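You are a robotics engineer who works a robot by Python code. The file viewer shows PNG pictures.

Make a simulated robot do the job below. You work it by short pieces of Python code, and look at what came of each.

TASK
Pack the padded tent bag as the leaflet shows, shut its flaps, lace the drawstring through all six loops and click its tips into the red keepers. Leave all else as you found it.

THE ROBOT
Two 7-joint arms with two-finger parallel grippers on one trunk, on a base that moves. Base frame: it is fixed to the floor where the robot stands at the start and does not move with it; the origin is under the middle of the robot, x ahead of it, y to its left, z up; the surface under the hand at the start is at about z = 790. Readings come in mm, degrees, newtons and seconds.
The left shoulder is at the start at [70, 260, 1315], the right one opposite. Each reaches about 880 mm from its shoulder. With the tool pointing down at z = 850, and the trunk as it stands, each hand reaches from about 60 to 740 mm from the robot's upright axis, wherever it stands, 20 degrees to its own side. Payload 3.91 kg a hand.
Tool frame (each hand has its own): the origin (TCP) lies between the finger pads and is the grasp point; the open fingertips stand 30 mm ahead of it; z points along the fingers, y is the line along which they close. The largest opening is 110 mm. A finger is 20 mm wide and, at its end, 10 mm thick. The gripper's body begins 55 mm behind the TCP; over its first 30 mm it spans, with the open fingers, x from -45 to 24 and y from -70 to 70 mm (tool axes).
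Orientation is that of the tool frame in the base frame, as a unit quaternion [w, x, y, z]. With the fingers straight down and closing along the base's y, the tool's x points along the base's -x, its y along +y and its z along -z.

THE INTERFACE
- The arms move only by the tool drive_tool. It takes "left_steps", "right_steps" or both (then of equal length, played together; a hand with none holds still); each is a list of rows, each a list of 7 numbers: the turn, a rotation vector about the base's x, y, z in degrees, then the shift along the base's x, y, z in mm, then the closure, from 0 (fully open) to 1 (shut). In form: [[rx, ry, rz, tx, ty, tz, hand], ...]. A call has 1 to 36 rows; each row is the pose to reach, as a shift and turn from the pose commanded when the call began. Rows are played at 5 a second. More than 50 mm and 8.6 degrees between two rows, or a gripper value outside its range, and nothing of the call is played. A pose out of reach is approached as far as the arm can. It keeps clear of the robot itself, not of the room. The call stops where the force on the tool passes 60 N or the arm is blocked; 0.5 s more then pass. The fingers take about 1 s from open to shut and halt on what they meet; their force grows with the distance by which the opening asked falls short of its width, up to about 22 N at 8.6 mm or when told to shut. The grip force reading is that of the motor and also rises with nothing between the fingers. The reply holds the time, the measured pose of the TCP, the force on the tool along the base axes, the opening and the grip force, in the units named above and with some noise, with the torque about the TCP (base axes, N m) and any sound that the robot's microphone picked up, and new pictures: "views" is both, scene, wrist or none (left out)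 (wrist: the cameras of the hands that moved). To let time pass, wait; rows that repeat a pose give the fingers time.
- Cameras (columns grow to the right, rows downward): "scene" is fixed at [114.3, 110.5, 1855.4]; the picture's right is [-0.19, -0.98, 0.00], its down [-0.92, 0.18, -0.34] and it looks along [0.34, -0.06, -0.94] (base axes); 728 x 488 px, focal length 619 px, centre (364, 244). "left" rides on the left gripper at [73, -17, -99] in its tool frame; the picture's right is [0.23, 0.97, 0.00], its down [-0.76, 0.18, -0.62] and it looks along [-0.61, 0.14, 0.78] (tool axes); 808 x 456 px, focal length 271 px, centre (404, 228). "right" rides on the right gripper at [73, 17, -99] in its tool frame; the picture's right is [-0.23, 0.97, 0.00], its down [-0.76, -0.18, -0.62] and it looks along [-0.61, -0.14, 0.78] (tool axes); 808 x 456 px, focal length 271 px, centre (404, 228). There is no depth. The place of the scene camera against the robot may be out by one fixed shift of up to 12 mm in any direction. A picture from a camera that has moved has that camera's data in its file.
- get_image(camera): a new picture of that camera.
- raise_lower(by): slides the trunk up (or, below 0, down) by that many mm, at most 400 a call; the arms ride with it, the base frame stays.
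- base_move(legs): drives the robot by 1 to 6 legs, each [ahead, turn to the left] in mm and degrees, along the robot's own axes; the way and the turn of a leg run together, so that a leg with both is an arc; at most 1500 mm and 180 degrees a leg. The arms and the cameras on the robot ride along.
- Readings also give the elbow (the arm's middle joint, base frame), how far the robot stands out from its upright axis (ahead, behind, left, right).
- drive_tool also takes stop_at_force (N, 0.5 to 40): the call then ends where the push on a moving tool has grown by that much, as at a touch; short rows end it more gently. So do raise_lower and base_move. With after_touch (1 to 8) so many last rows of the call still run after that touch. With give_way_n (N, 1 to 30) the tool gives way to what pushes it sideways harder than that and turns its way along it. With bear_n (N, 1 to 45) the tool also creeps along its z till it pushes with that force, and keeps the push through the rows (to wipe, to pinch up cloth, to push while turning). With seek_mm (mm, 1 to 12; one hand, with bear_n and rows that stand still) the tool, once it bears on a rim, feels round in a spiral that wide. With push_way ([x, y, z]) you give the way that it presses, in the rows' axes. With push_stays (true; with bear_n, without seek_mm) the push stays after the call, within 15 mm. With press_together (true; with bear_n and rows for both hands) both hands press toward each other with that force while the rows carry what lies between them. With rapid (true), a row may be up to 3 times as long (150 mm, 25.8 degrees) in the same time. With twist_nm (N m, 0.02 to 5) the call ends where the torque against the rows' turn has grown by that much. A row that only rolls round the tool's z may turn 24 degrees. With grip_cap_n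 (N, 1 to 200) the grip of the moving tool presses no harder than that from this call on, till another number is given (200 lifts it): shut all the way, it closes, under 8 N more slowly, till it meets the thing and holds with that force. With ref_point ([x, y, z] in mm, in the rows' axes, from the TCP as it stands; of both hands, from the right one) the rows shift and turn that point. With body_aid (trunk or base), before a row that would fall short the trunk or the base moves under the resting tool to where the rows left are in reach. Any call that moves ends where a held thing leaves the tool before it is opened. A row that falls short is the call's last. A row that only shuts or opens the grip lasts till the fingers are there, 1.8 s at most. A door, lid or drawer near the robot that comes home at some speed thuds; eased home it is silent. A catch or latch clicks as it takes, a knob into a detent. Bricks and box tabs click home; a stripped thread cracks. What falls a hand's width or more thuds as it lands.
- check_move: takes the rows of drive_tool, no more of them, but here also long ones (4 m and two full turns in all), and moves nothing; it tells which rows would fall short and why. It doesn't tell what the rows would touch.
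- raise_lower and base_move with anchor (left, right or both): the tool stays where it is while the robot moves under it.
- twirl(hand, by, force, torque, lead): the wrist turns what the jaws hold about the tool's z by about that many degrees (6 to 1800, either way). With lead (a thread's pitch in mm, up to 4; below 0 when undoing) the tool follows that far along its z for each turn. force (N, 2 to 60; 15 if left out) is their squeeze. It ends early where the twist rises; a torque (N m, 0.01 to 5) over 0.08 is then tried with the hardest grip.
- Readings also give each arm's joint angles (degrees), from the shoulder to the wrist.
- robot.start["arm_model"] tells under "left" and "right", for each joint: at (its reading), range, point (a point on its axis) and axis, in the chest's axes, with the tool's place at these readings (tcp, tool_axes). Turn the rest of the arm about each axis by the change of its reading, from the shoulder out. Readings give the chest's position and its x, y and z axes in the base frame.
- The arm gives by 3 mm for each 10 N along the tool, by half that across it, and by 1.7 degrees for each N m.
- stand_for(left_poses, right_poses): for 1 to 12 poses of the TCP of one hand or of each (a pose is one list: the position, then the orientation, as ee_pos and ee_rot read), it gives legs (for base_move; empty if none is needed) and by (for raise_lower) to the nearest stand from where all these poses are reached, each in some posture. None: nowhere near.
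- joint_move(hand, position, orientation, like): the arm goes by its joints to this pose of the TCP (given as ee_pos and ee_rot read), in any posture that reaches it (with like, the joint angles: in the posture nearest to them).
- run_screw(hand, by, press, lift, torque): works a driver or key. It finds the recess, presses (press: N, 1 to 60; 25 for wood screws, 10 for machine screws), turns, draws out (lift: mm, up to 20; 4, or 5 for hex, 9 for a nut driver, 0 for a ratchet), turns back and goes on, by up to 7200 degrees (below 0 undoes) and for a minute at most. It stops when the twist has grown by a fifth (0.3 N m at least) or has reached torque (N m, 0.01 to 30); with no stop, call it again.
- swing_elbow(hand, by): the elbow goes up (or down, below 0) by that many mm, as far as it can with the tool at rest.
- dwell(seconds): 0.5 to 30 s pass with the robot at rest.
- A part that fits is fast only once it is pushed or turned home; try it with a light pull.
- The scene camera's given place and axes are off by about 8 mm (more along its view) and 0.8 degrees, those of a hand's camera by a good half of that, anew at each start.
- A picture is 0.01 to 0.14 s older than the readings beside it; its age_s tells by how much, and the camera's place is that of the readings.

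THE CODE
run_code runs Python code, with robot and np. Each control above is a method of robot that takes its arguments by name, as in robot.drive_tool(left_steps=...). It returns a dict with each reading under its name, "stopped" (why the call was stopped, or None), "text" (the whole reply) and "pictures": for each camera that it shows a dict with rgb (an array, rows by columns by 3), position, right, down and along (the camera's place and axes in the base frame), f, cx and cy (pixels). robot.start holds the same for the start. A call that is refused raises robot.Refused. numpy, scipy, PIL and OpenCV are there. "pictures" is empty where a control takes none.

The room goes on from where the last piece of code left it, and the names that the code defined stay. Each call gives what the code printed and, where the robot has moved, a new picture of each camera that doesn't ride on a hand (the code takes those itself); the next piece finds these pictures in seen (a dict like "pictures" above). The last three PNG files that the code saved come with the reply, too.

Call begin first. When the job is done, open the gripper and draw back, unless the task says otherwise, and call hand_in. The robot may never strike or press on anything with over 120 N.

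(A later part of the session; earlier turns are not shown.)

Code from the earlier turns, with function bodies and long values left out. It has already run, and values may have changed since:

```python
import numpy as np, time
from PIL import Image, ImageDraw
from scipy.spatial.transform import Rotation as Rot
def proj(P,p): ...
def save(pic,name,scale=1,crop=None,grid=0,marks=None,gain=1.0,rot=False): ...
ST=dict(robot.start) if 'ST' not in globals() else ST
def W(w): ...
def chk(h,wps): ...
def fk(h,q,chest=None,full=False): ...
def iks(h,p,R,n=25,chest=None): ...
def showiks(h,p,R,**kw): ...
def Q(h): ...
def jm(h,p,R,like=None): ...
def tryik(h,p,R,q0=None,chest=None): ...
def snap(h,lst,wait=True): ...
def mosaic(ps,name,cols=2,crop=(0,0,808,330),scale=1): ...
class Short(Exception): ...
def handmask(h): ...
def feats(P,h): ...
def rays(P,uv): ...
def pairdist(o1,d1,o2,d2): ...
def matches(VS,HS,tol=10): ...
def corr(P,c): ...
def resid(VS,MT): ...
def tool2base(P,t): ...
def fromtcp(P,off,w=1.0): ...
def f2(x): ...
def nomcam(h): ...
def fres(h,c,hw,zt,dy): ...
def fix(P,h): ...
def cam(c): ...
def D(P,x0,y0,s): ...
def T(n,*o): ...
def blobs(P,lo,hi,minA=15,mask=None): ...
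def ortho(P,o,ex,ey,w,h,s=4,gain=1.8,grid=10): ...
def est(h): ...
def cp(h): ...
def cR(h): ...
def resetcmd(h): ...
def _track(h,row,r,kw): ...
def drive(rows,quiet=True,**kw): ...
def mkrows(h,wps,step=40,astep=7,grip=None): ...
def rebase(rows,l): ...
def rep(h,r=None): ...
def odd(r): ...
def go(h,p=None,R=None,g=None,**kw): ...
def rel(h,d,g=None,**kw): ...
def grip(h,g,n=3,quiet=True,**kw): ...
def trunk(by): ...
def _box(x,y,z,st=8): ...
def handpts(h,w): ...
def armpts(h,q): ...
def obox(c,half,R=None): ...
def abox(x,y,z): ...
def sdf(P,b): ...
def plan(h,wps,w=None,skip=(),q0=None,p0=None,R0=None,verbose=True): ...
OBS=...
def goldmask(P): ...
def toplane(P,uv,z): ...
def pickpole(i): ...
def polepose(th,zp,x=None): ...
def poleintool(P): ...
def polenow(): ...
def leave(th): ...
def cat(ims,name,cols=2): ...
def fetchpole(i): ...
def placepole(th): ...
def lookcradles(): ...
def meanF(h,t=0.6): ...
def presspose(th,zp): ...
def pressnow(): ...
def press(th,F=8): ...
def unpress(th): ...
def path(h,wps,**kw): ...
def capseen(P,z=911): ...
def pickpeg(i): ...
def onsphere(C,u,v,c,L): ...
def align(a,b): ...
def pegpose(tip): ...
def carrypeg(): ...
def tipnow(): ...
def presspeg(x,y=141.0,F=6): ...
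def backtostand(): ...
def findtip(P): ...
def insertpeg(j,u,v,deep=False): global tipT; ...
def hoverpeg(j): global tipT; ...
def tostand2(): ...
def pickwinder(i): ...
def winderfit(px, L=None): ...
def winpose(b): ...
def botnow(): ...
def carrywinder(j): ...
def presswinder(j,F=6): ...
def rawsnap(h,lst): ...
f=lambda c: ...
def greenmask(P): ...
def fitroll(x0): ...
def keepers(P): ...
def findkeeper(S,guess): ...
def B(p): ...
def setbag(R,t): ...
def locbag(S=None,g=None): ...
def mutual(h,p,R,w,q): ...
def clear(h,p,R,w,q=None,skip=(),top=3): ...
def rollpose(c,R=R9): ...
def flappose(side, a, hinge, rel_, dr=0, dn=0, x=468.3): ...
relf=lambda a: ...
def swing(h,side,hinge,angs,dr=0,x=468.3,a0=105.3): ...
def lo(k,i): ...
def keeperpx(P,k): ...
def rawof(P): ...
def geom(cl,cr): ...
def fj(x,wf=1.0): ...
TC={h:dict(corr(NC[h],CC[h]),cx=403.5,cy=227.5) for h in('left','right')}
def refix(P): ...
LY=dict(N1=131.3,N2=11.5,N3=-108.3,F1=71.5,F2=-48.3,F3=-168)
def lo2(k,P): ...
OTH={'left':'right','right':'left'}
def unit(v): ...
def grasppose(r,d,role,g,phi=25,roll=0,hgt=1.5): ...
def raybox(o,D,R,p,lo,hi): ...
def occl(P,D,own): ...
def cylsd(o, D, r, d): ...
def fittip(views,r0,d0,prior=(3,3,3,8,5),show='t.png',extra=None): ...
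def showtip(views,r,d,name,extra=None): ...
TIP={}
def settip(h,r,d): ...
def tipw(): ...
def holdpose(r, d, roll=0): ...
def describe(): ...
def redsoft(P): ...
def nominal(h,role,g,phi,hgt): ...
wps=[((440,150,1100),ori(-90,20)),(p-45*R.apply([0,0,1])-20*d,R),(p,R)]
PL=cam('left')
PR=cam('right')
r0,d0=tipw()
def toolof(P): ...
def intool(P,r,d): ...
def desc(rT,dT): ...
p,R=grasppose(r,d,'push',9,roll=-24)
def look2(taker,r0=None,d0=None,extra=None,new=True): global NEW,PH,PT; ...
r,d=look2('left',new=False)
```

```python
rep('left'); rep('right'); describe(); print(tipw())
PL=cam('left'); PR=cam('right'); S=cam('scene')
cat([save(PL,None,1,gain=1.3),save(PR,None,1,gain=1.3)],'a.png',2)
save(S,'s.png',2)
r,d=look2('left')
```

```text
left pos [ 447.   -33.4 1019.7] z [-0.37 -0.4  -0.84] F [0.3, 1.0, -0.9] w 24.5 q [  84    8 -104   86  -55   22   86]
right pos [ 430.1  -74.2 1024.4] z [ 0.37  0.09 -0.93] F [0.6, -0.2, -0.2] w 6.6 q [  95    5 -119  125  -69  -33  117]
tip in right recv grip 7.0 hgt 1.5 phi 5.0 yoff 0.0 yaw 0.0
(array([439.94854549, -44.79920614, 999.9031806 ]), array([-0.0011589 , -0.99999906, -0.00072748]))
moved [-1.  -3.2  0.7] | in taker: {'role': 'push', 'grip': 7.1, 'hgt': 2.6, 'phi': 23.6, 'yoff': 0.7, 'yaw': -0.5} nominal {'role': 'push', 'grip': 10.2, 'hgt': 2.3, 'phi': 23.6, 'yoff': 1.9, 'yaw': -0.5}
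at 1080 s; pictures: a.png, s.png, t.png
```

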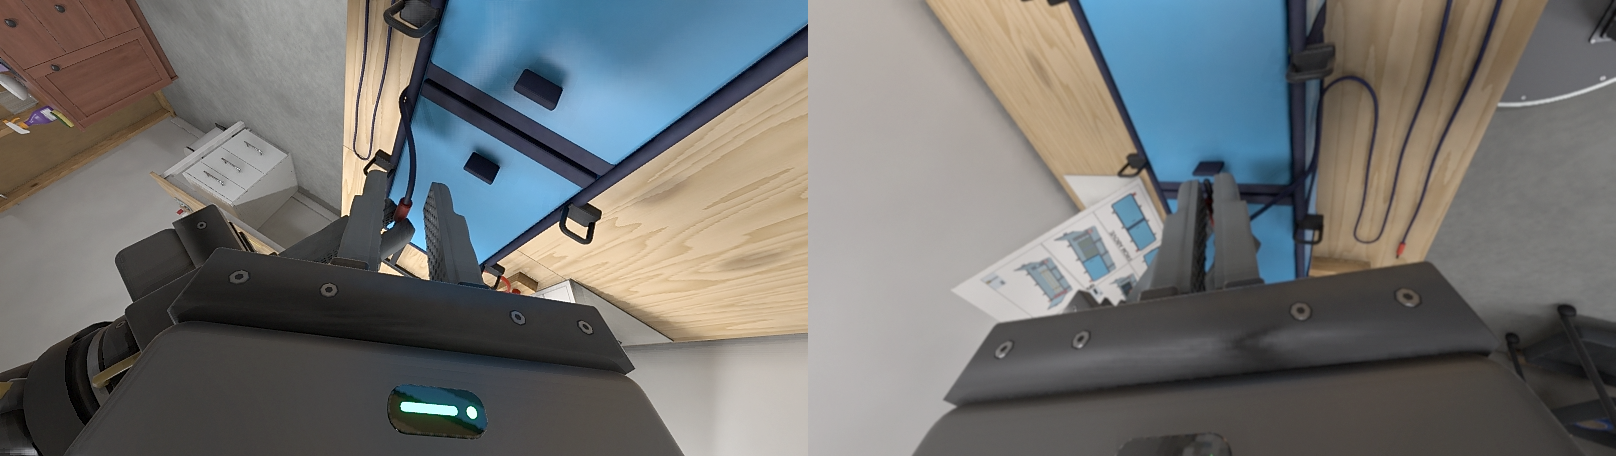

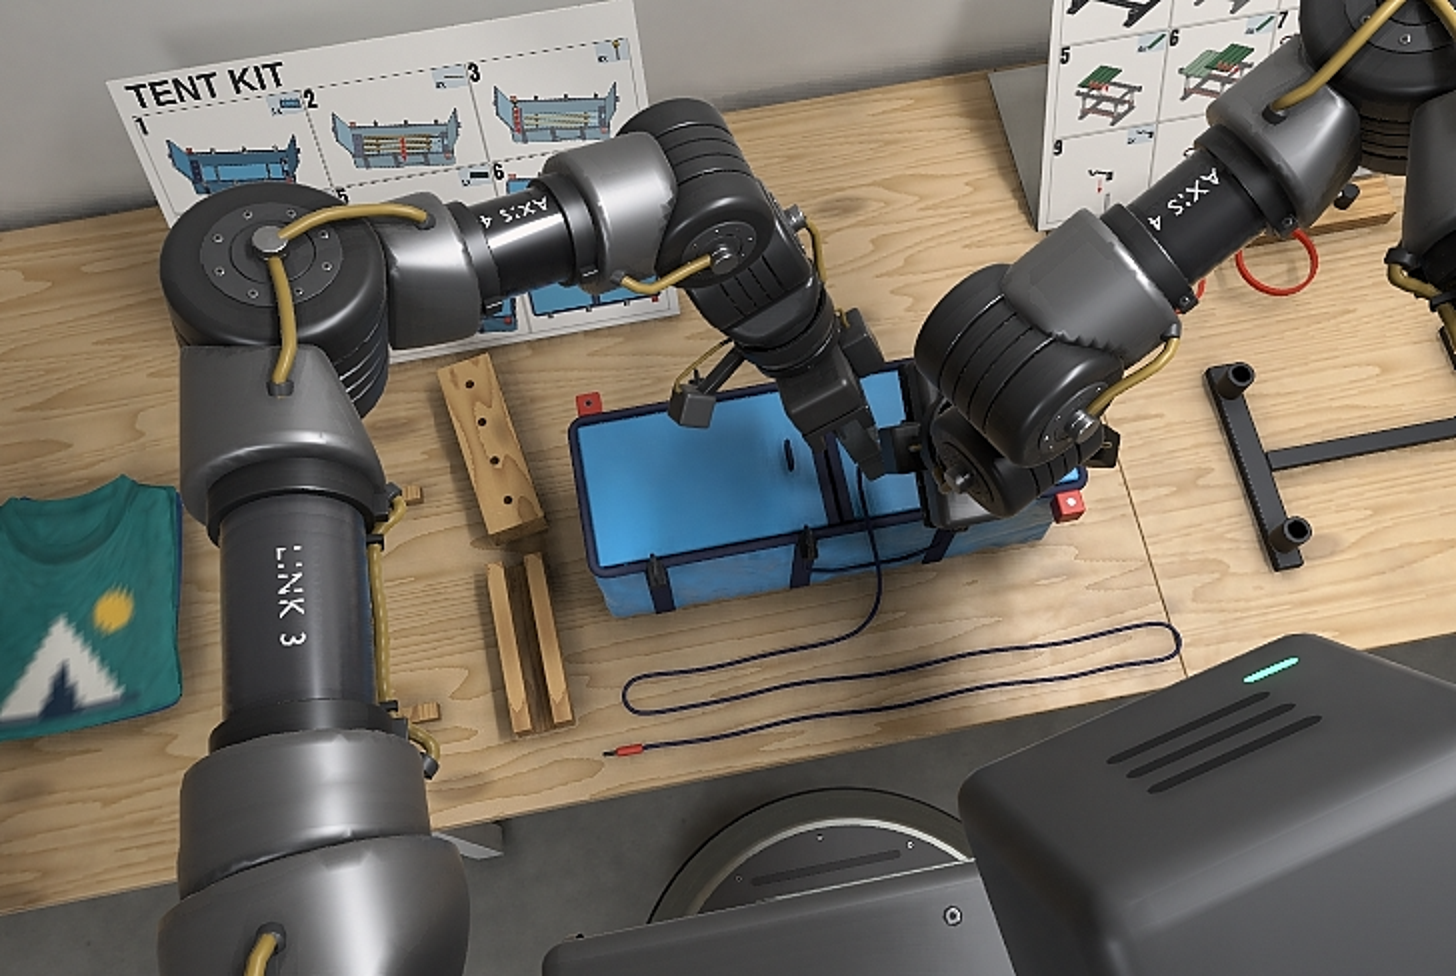

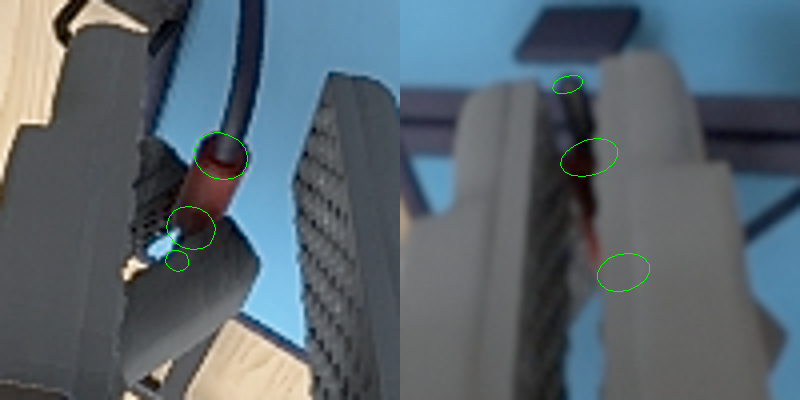

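```python
rT,dT=NEW; uT=unit(np.array([0,0,-1.])+dT*dT[2])
u=cR('left').apply(uT)
rel('left',u*0.7+np.array([0,-0.7,0])+cR('left').apply([0,0.7,0]),step=2)
w=grip('left',1,n=5); rep('left'); rep('right')
PL=cam('left'); PR=cam('right')
r0,d0=tipw()
showtip([PL,PR],r,d,'t.png')
```

```text
left pos [ 447.9  -35.  1019.8] z [-0.37 -0.4  -0.84] F [-0.2, -0.2, 0.2] w 6.6 q [  84    8 -104   85  -55   22   86]
right pos [ 430.1  -74.2 1024.5] z [ 0.37  0.09 -0.93] F [-0.2, 0.3, -0.1] w 6.6 q [  95    5 -119  125  -69  -33  117]
at 1082 s; pictures: scene, t.png
```

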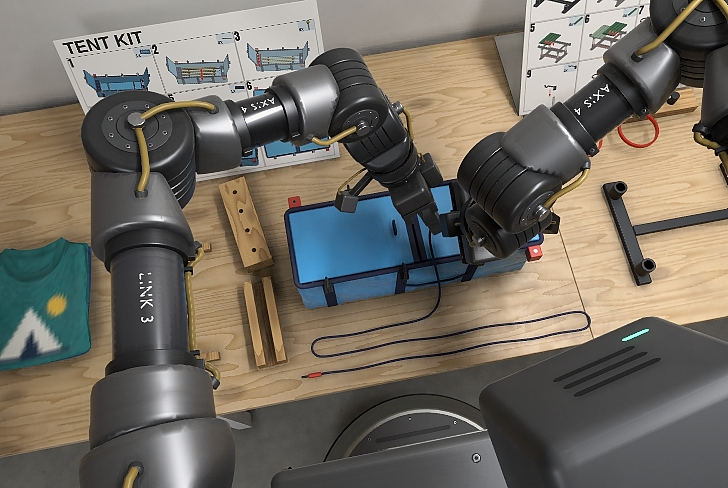

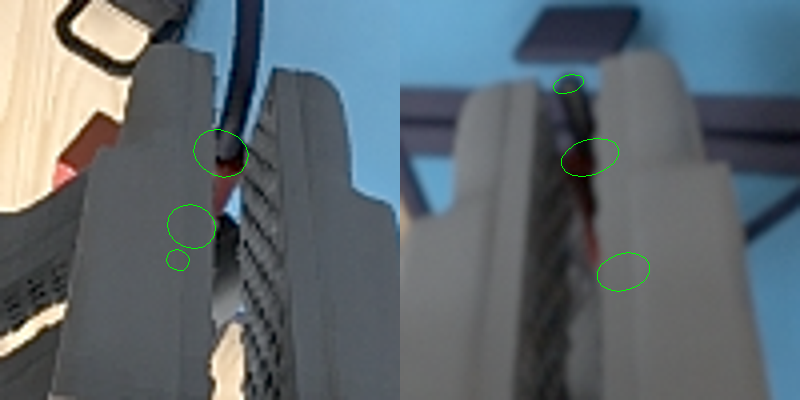

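```python
grip('right',W(24),n=3)
nominal('left','push',8.5,24,2)
rel('right',[0,-12,3],step=6)
rep('left'); rep('right')
PL=cam('left'); PR=cam('right')
r,d=tipw(); print(r,d)
r1,d1=fittip([PR,PL],r,d,prior=(3,3,3,6,3))
print(r1,d1,desc(*intool(PL,r1,d1)))
save(PR,'a.png',2,gain=1.3)
```

```text
left pos [ 447.8  -35.3 1019.8] z [-0.37 -0.4  -0.84] F [0.7, 0.3, 0.3] w 6.6 q [  84    8 -104   85  -55   22   86]
right pos [ 429.3  -85.6 1028.5] z [ 0.37  0.09 -0.93] F [-0.4, 0.2, 0.2] w 23.7 q [  95    7 -119  126  -69  -34  116]
[ 439.70484458  -46.84533836 1000.18950019] [ 0.00628237 -0.99993377 -0.00964337]
[ 438.25516268  -47.63780995 1003.30030227] [-0.0110529  -0.99076202 -0.13516082] {'role': 'push', 'grip': 9.5, 'hgt': 2.8, 'phi': 30.8, 'yoff': -1.7, 'yaw': 2.1}
at 1084 s; pictures: scene, t.png, a.png
```

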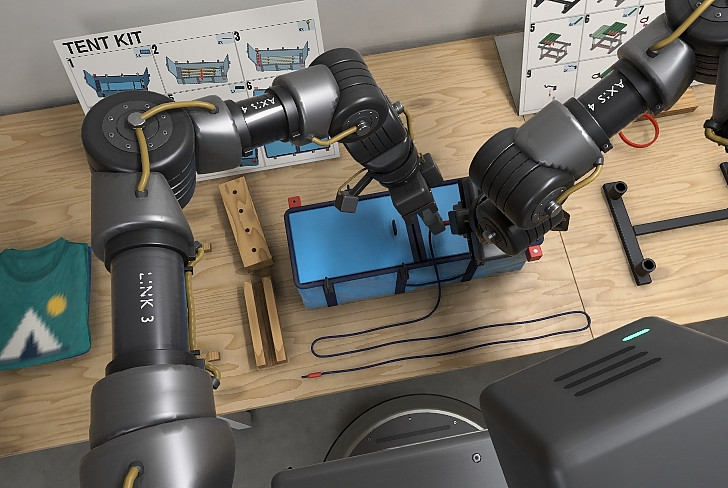

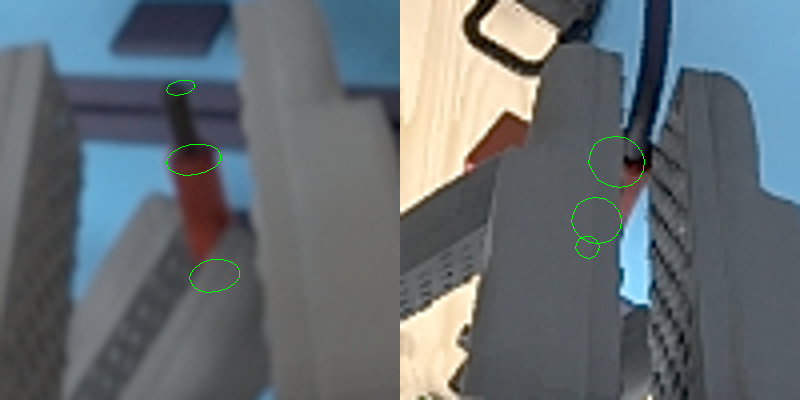

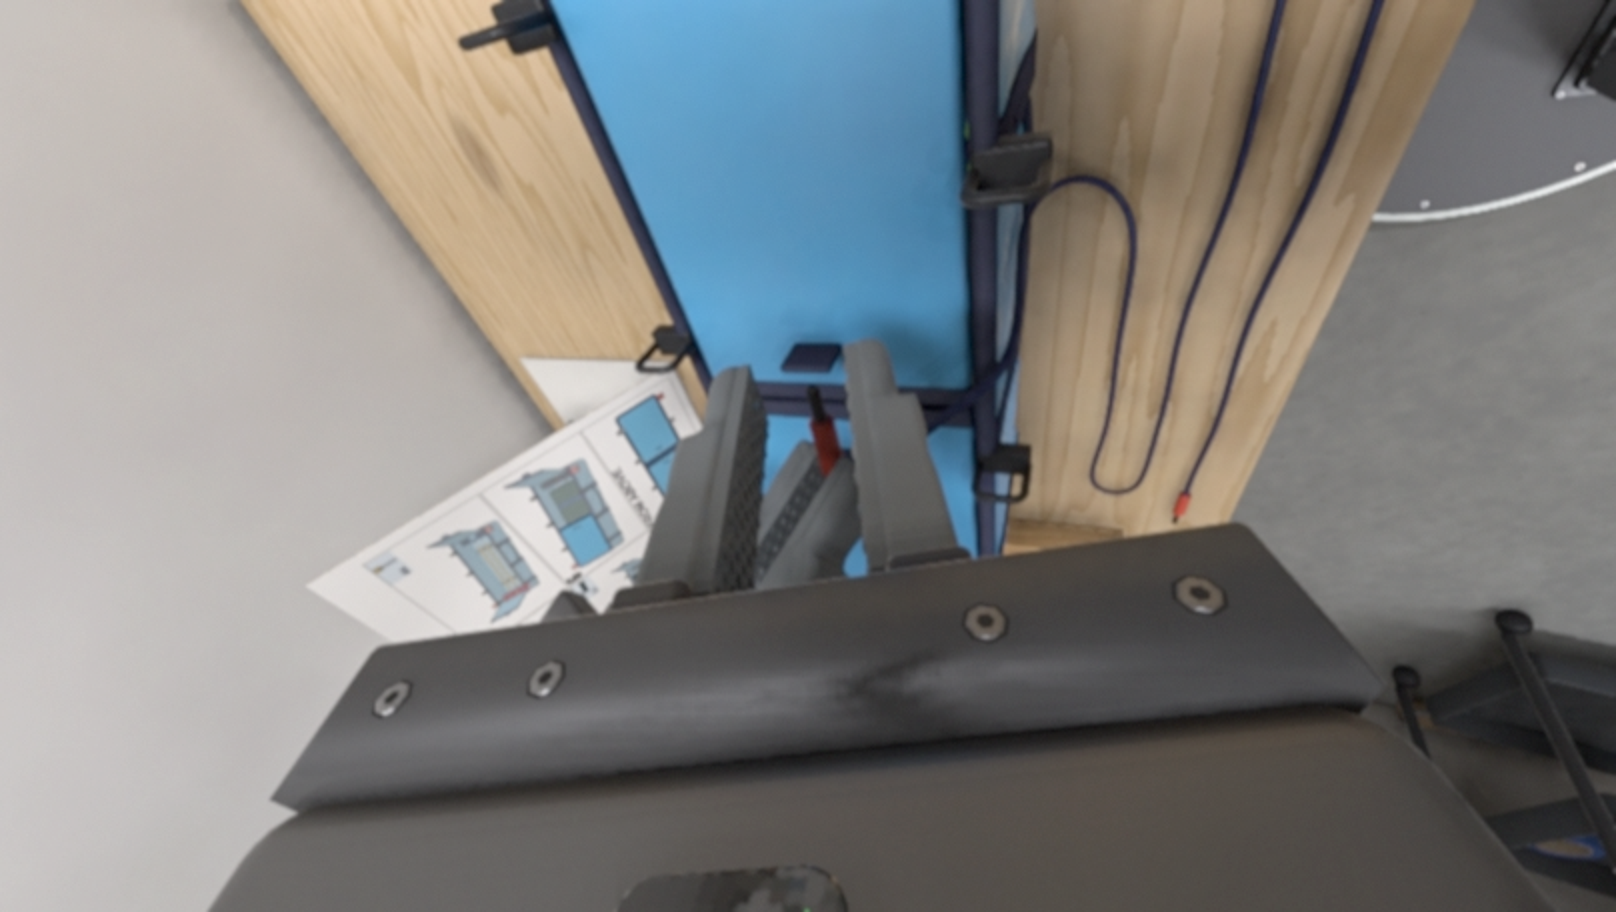

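```python
def fingerlines(h,p=None,R=None):
    p=cp(h) if p is None else p; R=cR(h) if R is None else R; w=ST[h+'_width']/2+0.7; L=[]
    for sg in(1,-1):
        L.append([p+R.apply(v) for v in((-10,sg*w,0),(-10,sg*w,30),(10,sg*w,30),(10,sg*w,0))])
    return L
def showbig(P,r,d,name=None,extra=None,hw=40,s=10):
    u,v=np.round(proj(P,r+14*d)).astype(int); cr=(u-hw,v-hw,u+hw,v+hw); im=save(P,None,s,cr,gain=1.6,grid=10); dr=ImageDraw.Draw(im)
    n=unit(np.cross(d,r-P['position'])); T_=lambda p:tuple((proj(P,p)-cr[:2]+0.5)*s); m=np.cross(d,n)
    for a,rad in((0,4),(22,4),(34,2)): dr.line([T_(r+a*d+rad*(np.cos(t)*n+np.sin(t)*m)) for t in np.linspace(0,2*np.pi,17)],fill=(0,255,0))
    for e in (extra or []): dr.line([T_(p) for p in e],fill=(255,255,0))
    if name: im.save(name)
    return im
r,d=tipw()
cat([showbig(PR,r,d,None,fingerlines('left')),showbig(PL,r,d,None,fingerlines('left',*toolof(PL)))],'t.png',2)
```

```text
at 1084 s; pictures: t.png
```

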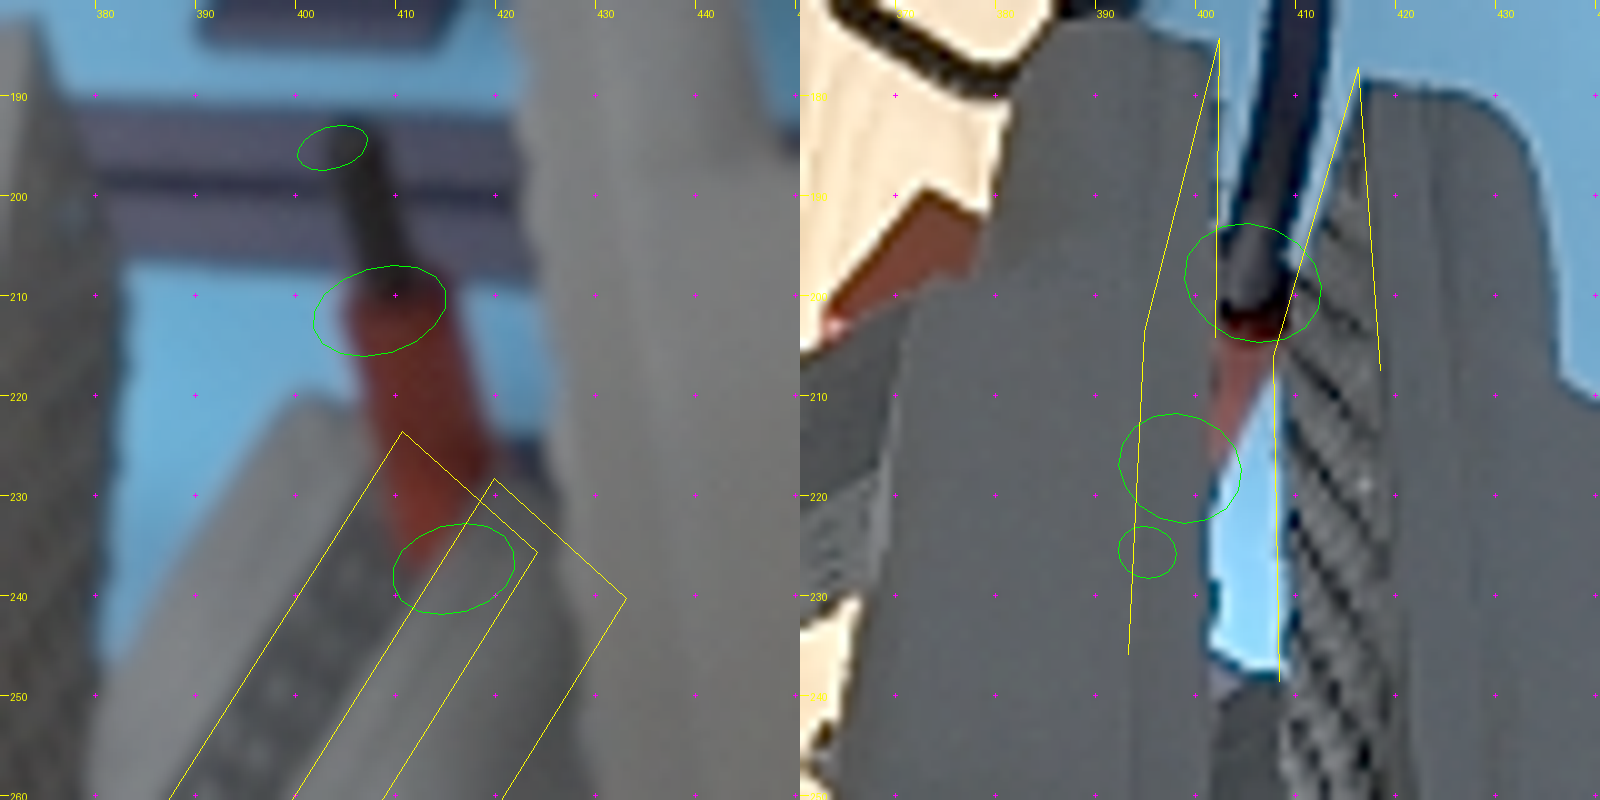

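```python
print(LY); print([k for k in OBS])
DY=np.array([0,-1.,0])
def LP(n): return np.array([395.0 if n[0]=='N' else 541.3,LY[n],943.0])
def looplines(n,c=None):
    c=LP(n) if c is None else c
    return [[c+np.array(v) for v in((-8,0,-8.3),(8,0,-8.3),(8,0,8),(-8,0,8),(-8,0,-8.3))]]
c=LP('F2')+[0,0,1.2]
rfin=c-DY*(1.5+1.3+8.5)
pR,RR=grasppose(rfin,DY,'recv',7,phi=25,hgt=1.5)
pL,RL=holdpose(rfin,DY)
print(pL,pR)
q=plan('right',[(cp('right')+[0,-30,20],cR('right')),(pR+[0,-45,40],RR),(pR+[0,-25,6],RR),(pR,RR)],w=24)
q=plan('left',[(pL+[0,35,45],RL),(pL+[0,32,3],RL),(pL,RL)],w=8)
```

```text
{'N1': 131.3, 'N2': 11.5, 'N3': -108.3, 'F1': 71.5, 'F2': -48.3, 'F3': -168}
['table', 'wallN', 'wallF', 'wallL', 'wallR', 'keepL', 'keepR', 'leaf', 'leaf2', 'pegs', 'winders', 'kit', 'N1', 'N1b', 'N2', 'N2b', 'N3', 'N3b', 'F1', 'F1b', 'F2', 'F2b', 'F3', 'F3b', 'lidL', 'tabL', 'lidR', 'tabR']
[541.3        -24.16244613 965.5389973 ] [541.3        -73.74162572 965.66305099]
[ 430. -115. 1048.] ikerr 0.0 [  98   12 -119  131  -69  -33  115] [(40.4, 'hand', 'other'), (59.5, 'finger', 'N3'), (78.7, 'finger', 'lidR')]
[ 541. -119. 1006.] ikerr 0.2 [  87   28 -110   93  -46    7   65] [(29.9, 'hand', 'other'), (59.1, 'finger', 'N3'), (70.5, 'finger', 'lidR')]
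[541. -99. 972.] ikerr 0.0 [  83   24 -111   89  -43    5   64] [(7.2, 'finger', 'lidR'), (8.2, 'finger', 'wallF'), (26.5, 'finger', 'F2')]
[541. -74. 966.] ikerr 0.0 [  82   21 -111   87  -43    5   66] [(1.2, 'finger', 'lidR'), (1.5, 'finger', 'F2'), (2.2, 'finger', 'wallF')]
[ 541.   11. 1011.] ikerr 0.0 [  87   13 -109   86  -47    5   74] [(20.7, 'hand', 'other'), (36.6, 'finger', 'tabR'), (49.5, 'finger', 'tabL')]
[541.   8. 969.] ikerr 0.0 [  83   12 -111   82  -44    4   70] [(4.1, 'finger', 'lidL'), (5.1, 'finger', 'wallF'), (12.8, 'finger', 'lidR')]
[541. -24. 966.] ikerr 0.0 [  82    7 -110   78  -45    4   72] [(-1.1, 'finger', 'F2'), (1.1, 'finger', 'lidR'), (2.1, 'finger', 'wallF')]
at 1084 s; pictures: none, as the robot has not moved
```

```python
path('right',[(cp('right')+[0,-30,20],cR('right')),(pR+[0,-45,40],RR),(pR+[0,-22,8],RR)],step=25)
path('left',[(pL+[-20,25,45],RL),(pL+[0,33,20],RL),(pL+[0,32,4],RL)],step=20)
rep('left');rep('right')
PL=cam('left'); PR=cam('right')
r,d=tipw(); print(r,d)
cat([showbig(PR,r+DY*15,d,None,fingerlines('left')+looplines('F2')+[[r,r+34*d]],hw=60,s=7),showbig(PL,r,d,None,fingerlines('left',*toolof(PL))+looplines('F2'),hw=60,s=7)],'t.png',2)
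cat([save(PL,None,1,gain=1.3),save(PR,None,1,gain=1.3)],'a.png',2)
```

```text
left pos [540.5   8.1 970.7] z [-0.   -0.41 -0.91] F [0.4, -0.5, 0.1] w 6.6 q [  84   12 -111   83  -44    4   72]
right pos [540.4 -95.  972.7] z [ 0.    0.42 -0.91] F [-0.9, 0.4, -1.3] w 23.7 q [  85   24 -112   90  -43    6   66]
[541.16302966  -4.95150614 948.39064217] [ 0.00018158 -0.99999996 -0.00022276]
at 1088 s; pictures: scene, t.png, a.png
```

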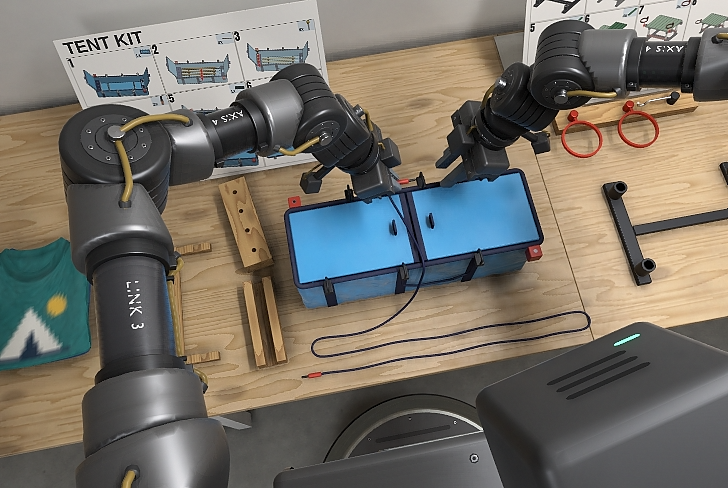

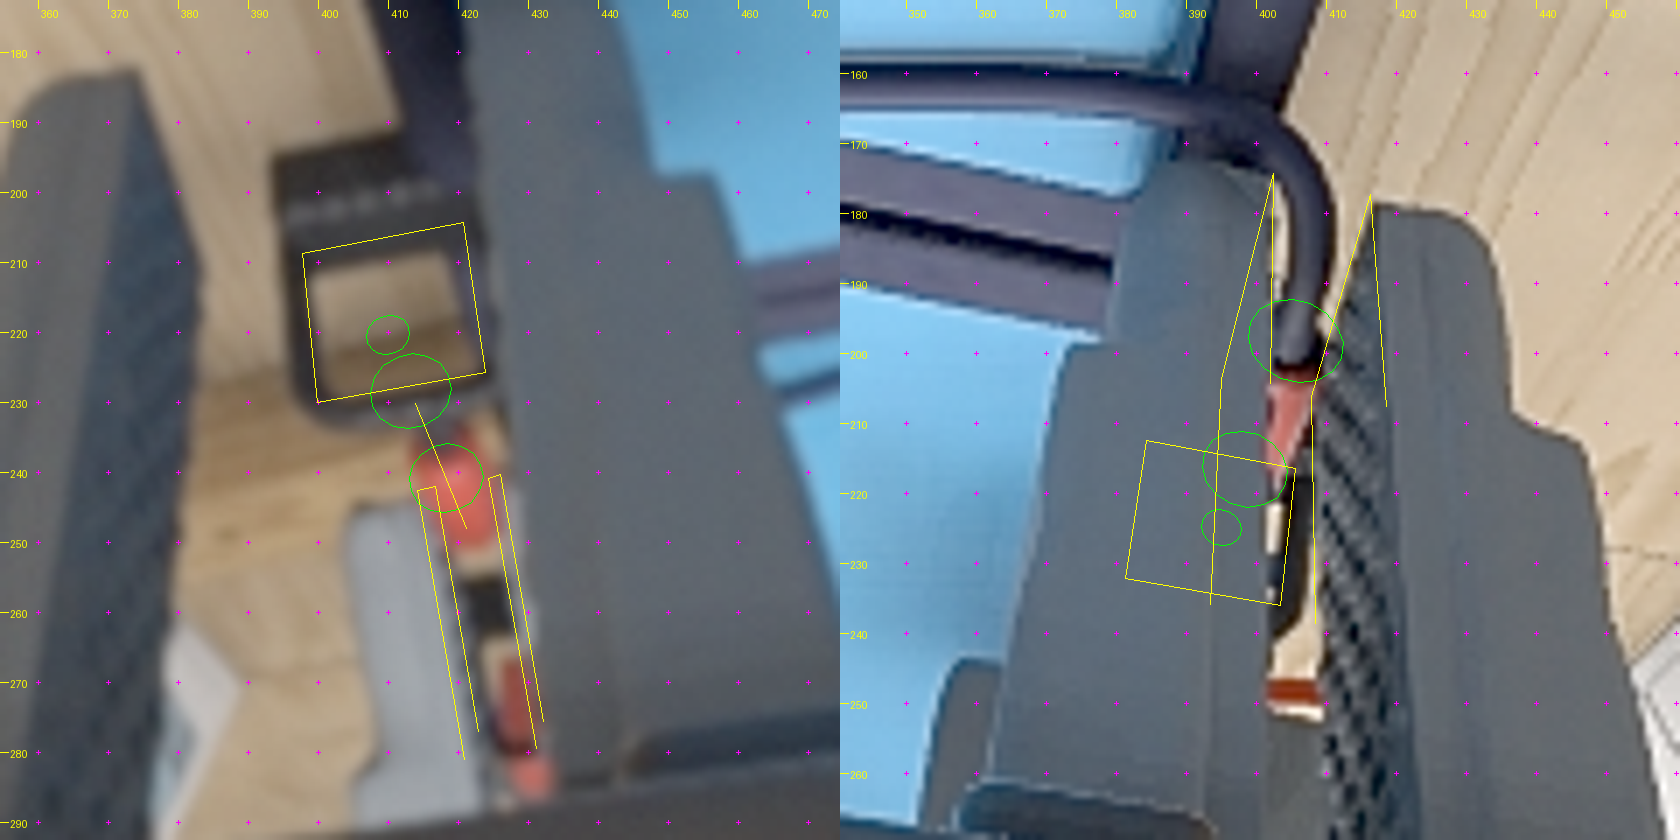

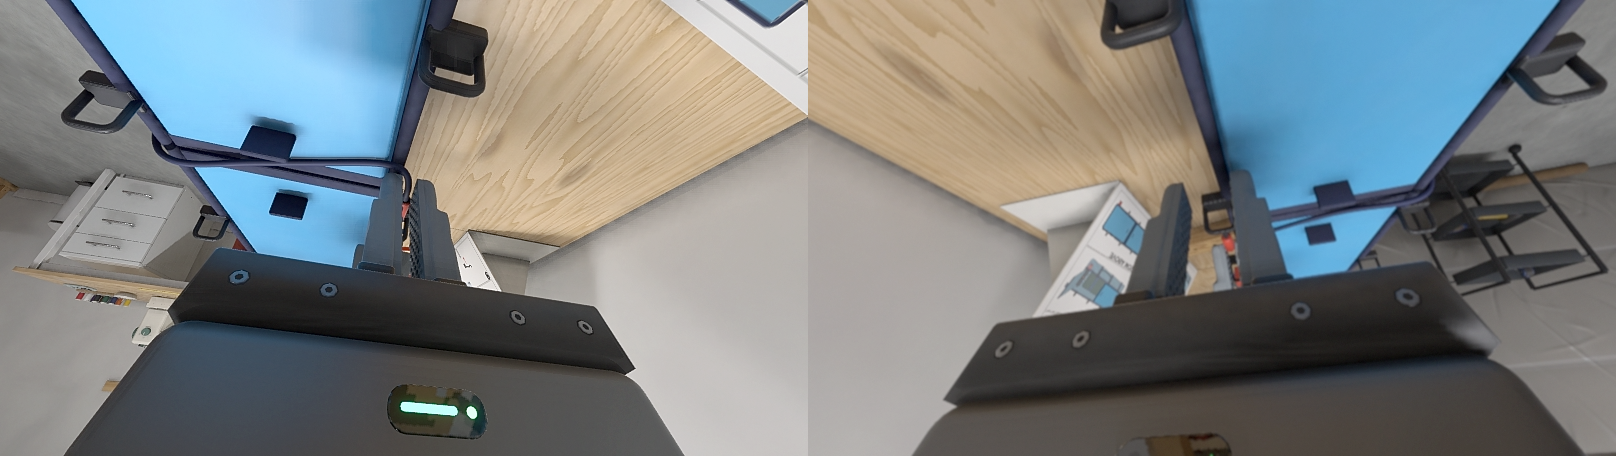

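```python
go('left',pL+[0,30,0],step=3,stop_at_force=4)
r_=go('left',pL+[0,5,0],step=4,stop_at_force=3); rep('left',r_); print(meanF('left',0.6))
PL=cam('left'); PR=cam('right'); S=cam('scene')
r,d=tipw(); print(r,d)
def three(n,hw=45):
    r,d=tipw(); h=TIP['h']; Ps={'left':PL,'right':PR}; o=OTH[h]
    ims=[showbig(Ps[o],r,d,None,fingerlines(h)+fingerlines(o,*toolof(Ps[o]))+(looplines(n) if n else []),hw=hw,s=7),showbig(Ps[h],r,d,None,fingerlines(h,*toolof(Ps[h]))+(looplines(n) if n else []),hw=hw,s=7),showbig(S,r,d,None,(looplines(n) if n else []),hw=30,s=int(hw*7/30))]
    cat(ims,'t.png',3)
three('F2')
```

```text
left pos [542.    6.4 967.1] z [-0.   -0.41 -0.91] F [0.0, 0.3, 1.0] w 6.6 q [  84   12 -111   82  -44    4   72]
   > stopped in row 2 (left hand): the force on the tool changed by as much as was asked; the commanded pose now lies on the row's line, as far along as the tool got
left pos [541.3  -5.6 966.9] z [ 0.   -0.41 -0.91] F [0.3, -0.4, -0.3] w 6.6 q [  83   10 -111   81  -45    4   72]
   > stopped in row 5 (left hand): the force on the tool changed by as much as was asked; the commanded pose now lies on the row's line, as far along as the tool got
left pos [541.3  -5.6 966.9] z [ 0.   -0.41 -0.91] F [0.3, -0.4, -0.3] w 6.6 q [  83   10 -111   81  -45    4   72]
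   > stopped in row 5 (left hand): the force on the tool changed by as much as was asked; the commanded pose now lies on the row's line, as far along as the tool got
[-0.5  0.2  1.8]
[541.37808728 -18.43848884 945.56170809] [ 0.00197174 -0.99999805  0.00004986]
at 1092 s; pictures: scene, t.png
```

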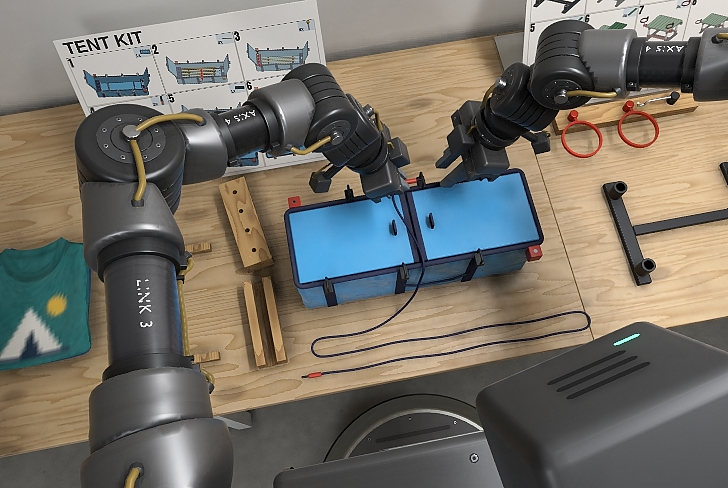

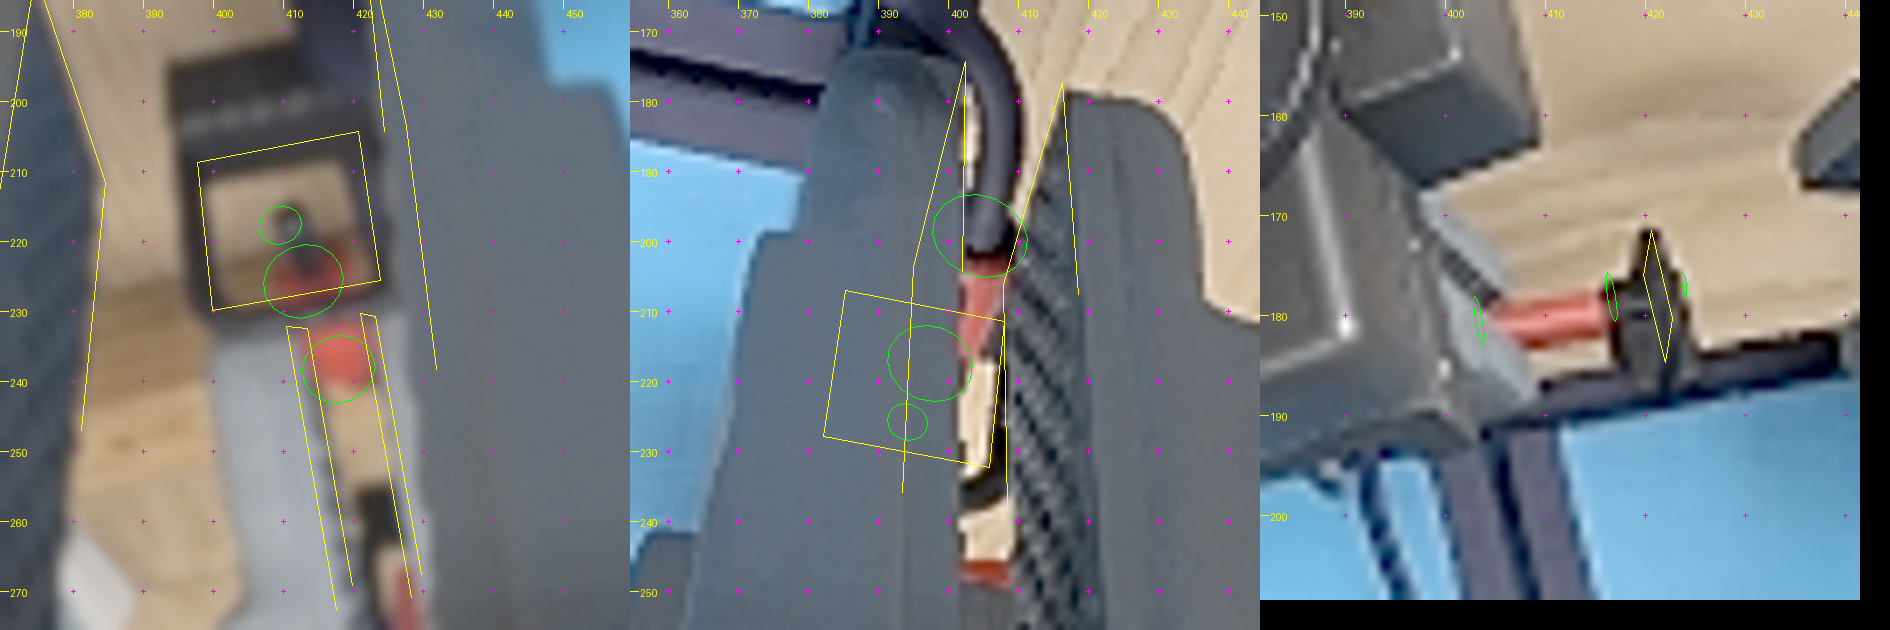

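```python
def rollof(n,d,a=12): return a*(1 if n[0]=='F' else -1)*np.sign(d[1])
r,d=tipw()
ro=rollof('F2',DY)
p1,R1=holdpose([541.3,r[1],946.3],DY,ro)
rfin=np.array([541.3,LY['F2']+11.3,944.5])
pL,RL=holdpose(rfin,DY,ro); pR,RR=grasppose(rfin,DY,'recv',7,phi=25,hgt=1.5,roll=ro)
plan('left',[(p1,R1),(pL,RL)],w=8); plan('right',[(pR+[0,-20,6],RR),(pR,RR)],w=20)
go('left',p1,R1,step=3,astep=3)
go('right',pR+[0,-20,6],RR,g=W(22),step=5,astep=4)
print(meanF('left',0.6))
go('left',pL+[0,15,0],step=2,stop_at_force=4); print(meanF('left',0.6))
r_=go('left',pL+[0,3,0],step=3,stop_at_force=4); rep('left'); print(meanF('left',0.6))
PL=cam('left'); PR=cam('right'); S=cam('scene'); print(tipw())
three('F2')
```

```text
[546.  -6. 967.] ikerr 0.0 [  83    6 -111   68  -49   22   70] [(6.2, 'finger', 'wallF'), (6.3, 'finger', 'lidL'), (9.2, 'finger', 'lidR')]
[546. -24. 965.] ikerr 0.0 [  83    3 -111   65  -49   23   70] [(-1.1, 'finger', 'F2'), (4.5, 'finger', 'lidR'), (4.5, 'finger', 'wallF')]
[546. -94. 971.] ikerr 0.0 [  85   19 -113   77  -48   23   65] [(10.1, 'finger', 'lidR'), (10.8, 'finger', 'wallF'), (21.5, 'finger', 'F2')]
[546. -74. 965.] ikerr 0.0 [  84   16 -112   75  -48   22   66] [(1.5, 'finger', 'F2'), (4.5, 'finger', 'lidR'), (4.8, 'finger', 'wallF')]
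[ 0.4 -0.1  0. ]
[0.3 0.  0.2]
left pos [544.6 -16.9 964.6] z [-0.19 -0.41 -0.89] F [-0.1, 0.4, 0.8] w 6.6 q [  83    4 -111   66  -50   22   70]
   > stopped in row 5 (left hand): the force on the tool changed by as much as was asked; the commanded pose now lies on the row's line, as far along as the tool got
left pos [544.6 -16.9 964.6] z [-0.19 -0.41 -0.89] F [-0.1, 0.4, 0.8] w 6.6 q [  83    4 -111   66  -50   22   70]
[-0.3  0.3  0.8]
(array([540.16197026, -29.69778382, 943.70320081]), array([ 0.00140765, -0.99999658, -0.00220421]))
at 1099 s; pictures: scene, t.png
```

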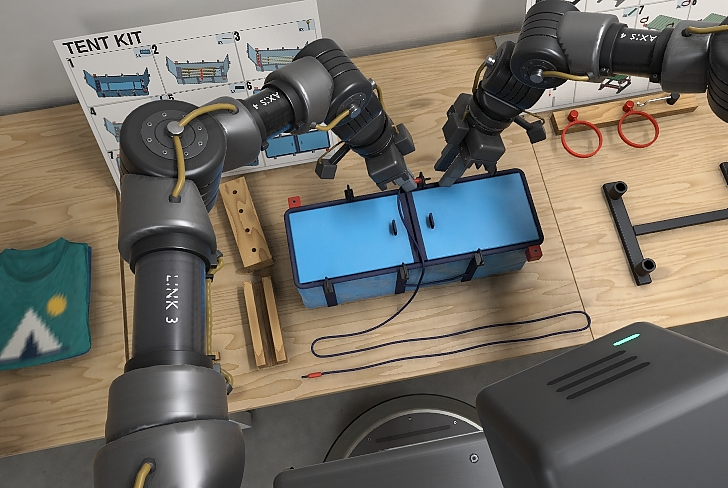

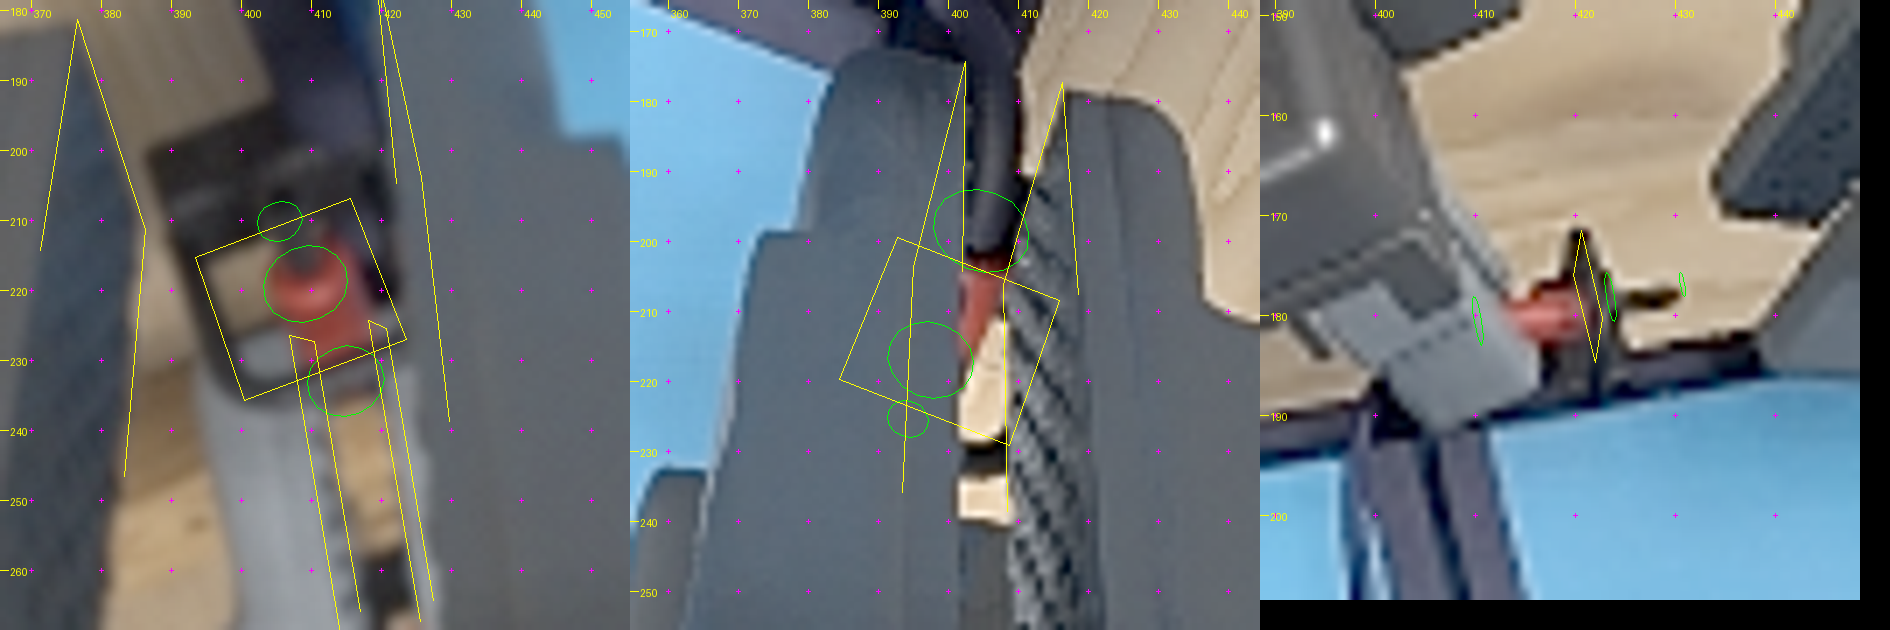

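```python
rel('left',[1.3,0,1.2],step=2)
for i in range(4):
    rel('left',[0,-1.7,0],step=2); F=meanF('left',0.6); print(np.round(tipw()[0],1),F)
    if np.linalg.norm(F)>2: break
PL=cam('left'); PR=cam('right'); S=cam('scene'); three('F2')
```

```text
[542.  -31.7 945.5] [ 0.3 -0.5  0.7]
[542.  -33.5 945.3] [ 0.1 -0.2  0.2]
[542.  -35.  945.3] [-0.6  0.   0.3]
[541.9 -36.6 945.1] [0.4 0.5 0.1]
at 1104 s; pictures: scene, t.png
```

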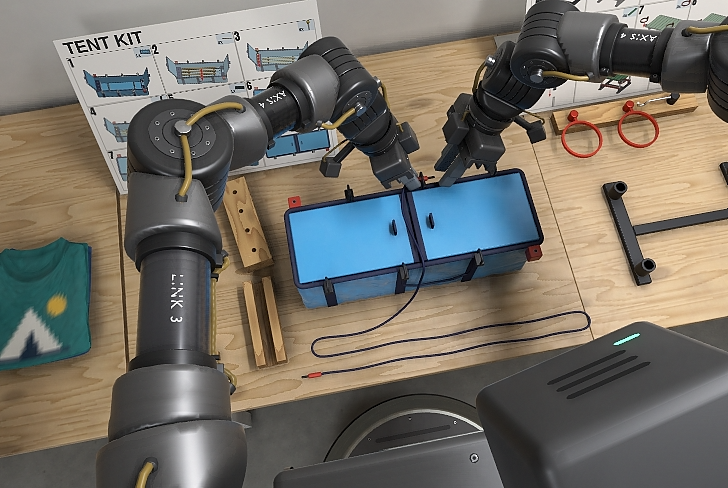

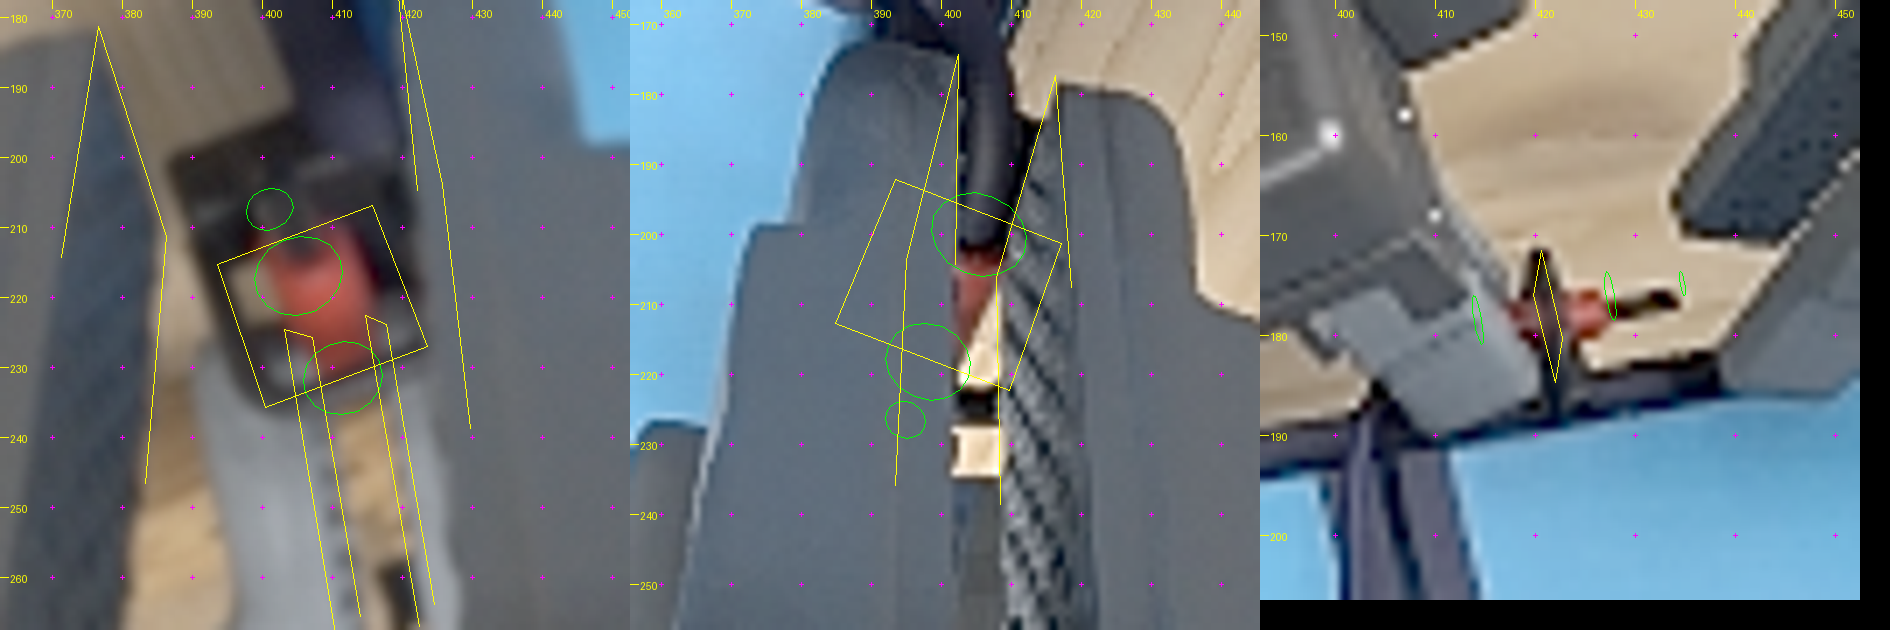

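```python
rel('left',[0,-0.9,0],step=2); print(meanF('left',0.6))
r,d=tipw(); r=r+np.array([-1,0.3,-0.8])
pR,RR=grasppose(r,DY,'recv',7,phi=25,hgt=1.5,roll=ro); print(pR)
path('right',[(pR+[0,-10,2],RR,W(17)),(pR+[0,-3,0.5],RR)],step=4); print(meanF('right',0.6))
PL=cam('left'); PR=cam('right'); S=cam('scene')
PT,PH=PR,PL
r1,d1=look2('right',r,DY,new=False); Image.open('t.png').save('u.png')
three('F2')
```

```text
[-0.2 -0.1  0. ]
[545.54383393 -74.01718732 965.4527882 ]
[-0.2 -0.1  0.4]
moved [ 0.  -2.7  2.8] | in taker: {'role': 'recv', 'grip': 7.0, 'hgt': 3.5, 'phi': 25.1, 'yoff': -0.5, 'yaw': -0.2} nominal {'role': 'recv', 'grip': 4.3, 'hgt': 0.8, 'phi': 25.1, 'yoff': -1.0, 'yaw': -0.2}
at 1107 s; pictures: scene, u.png, t.png
```

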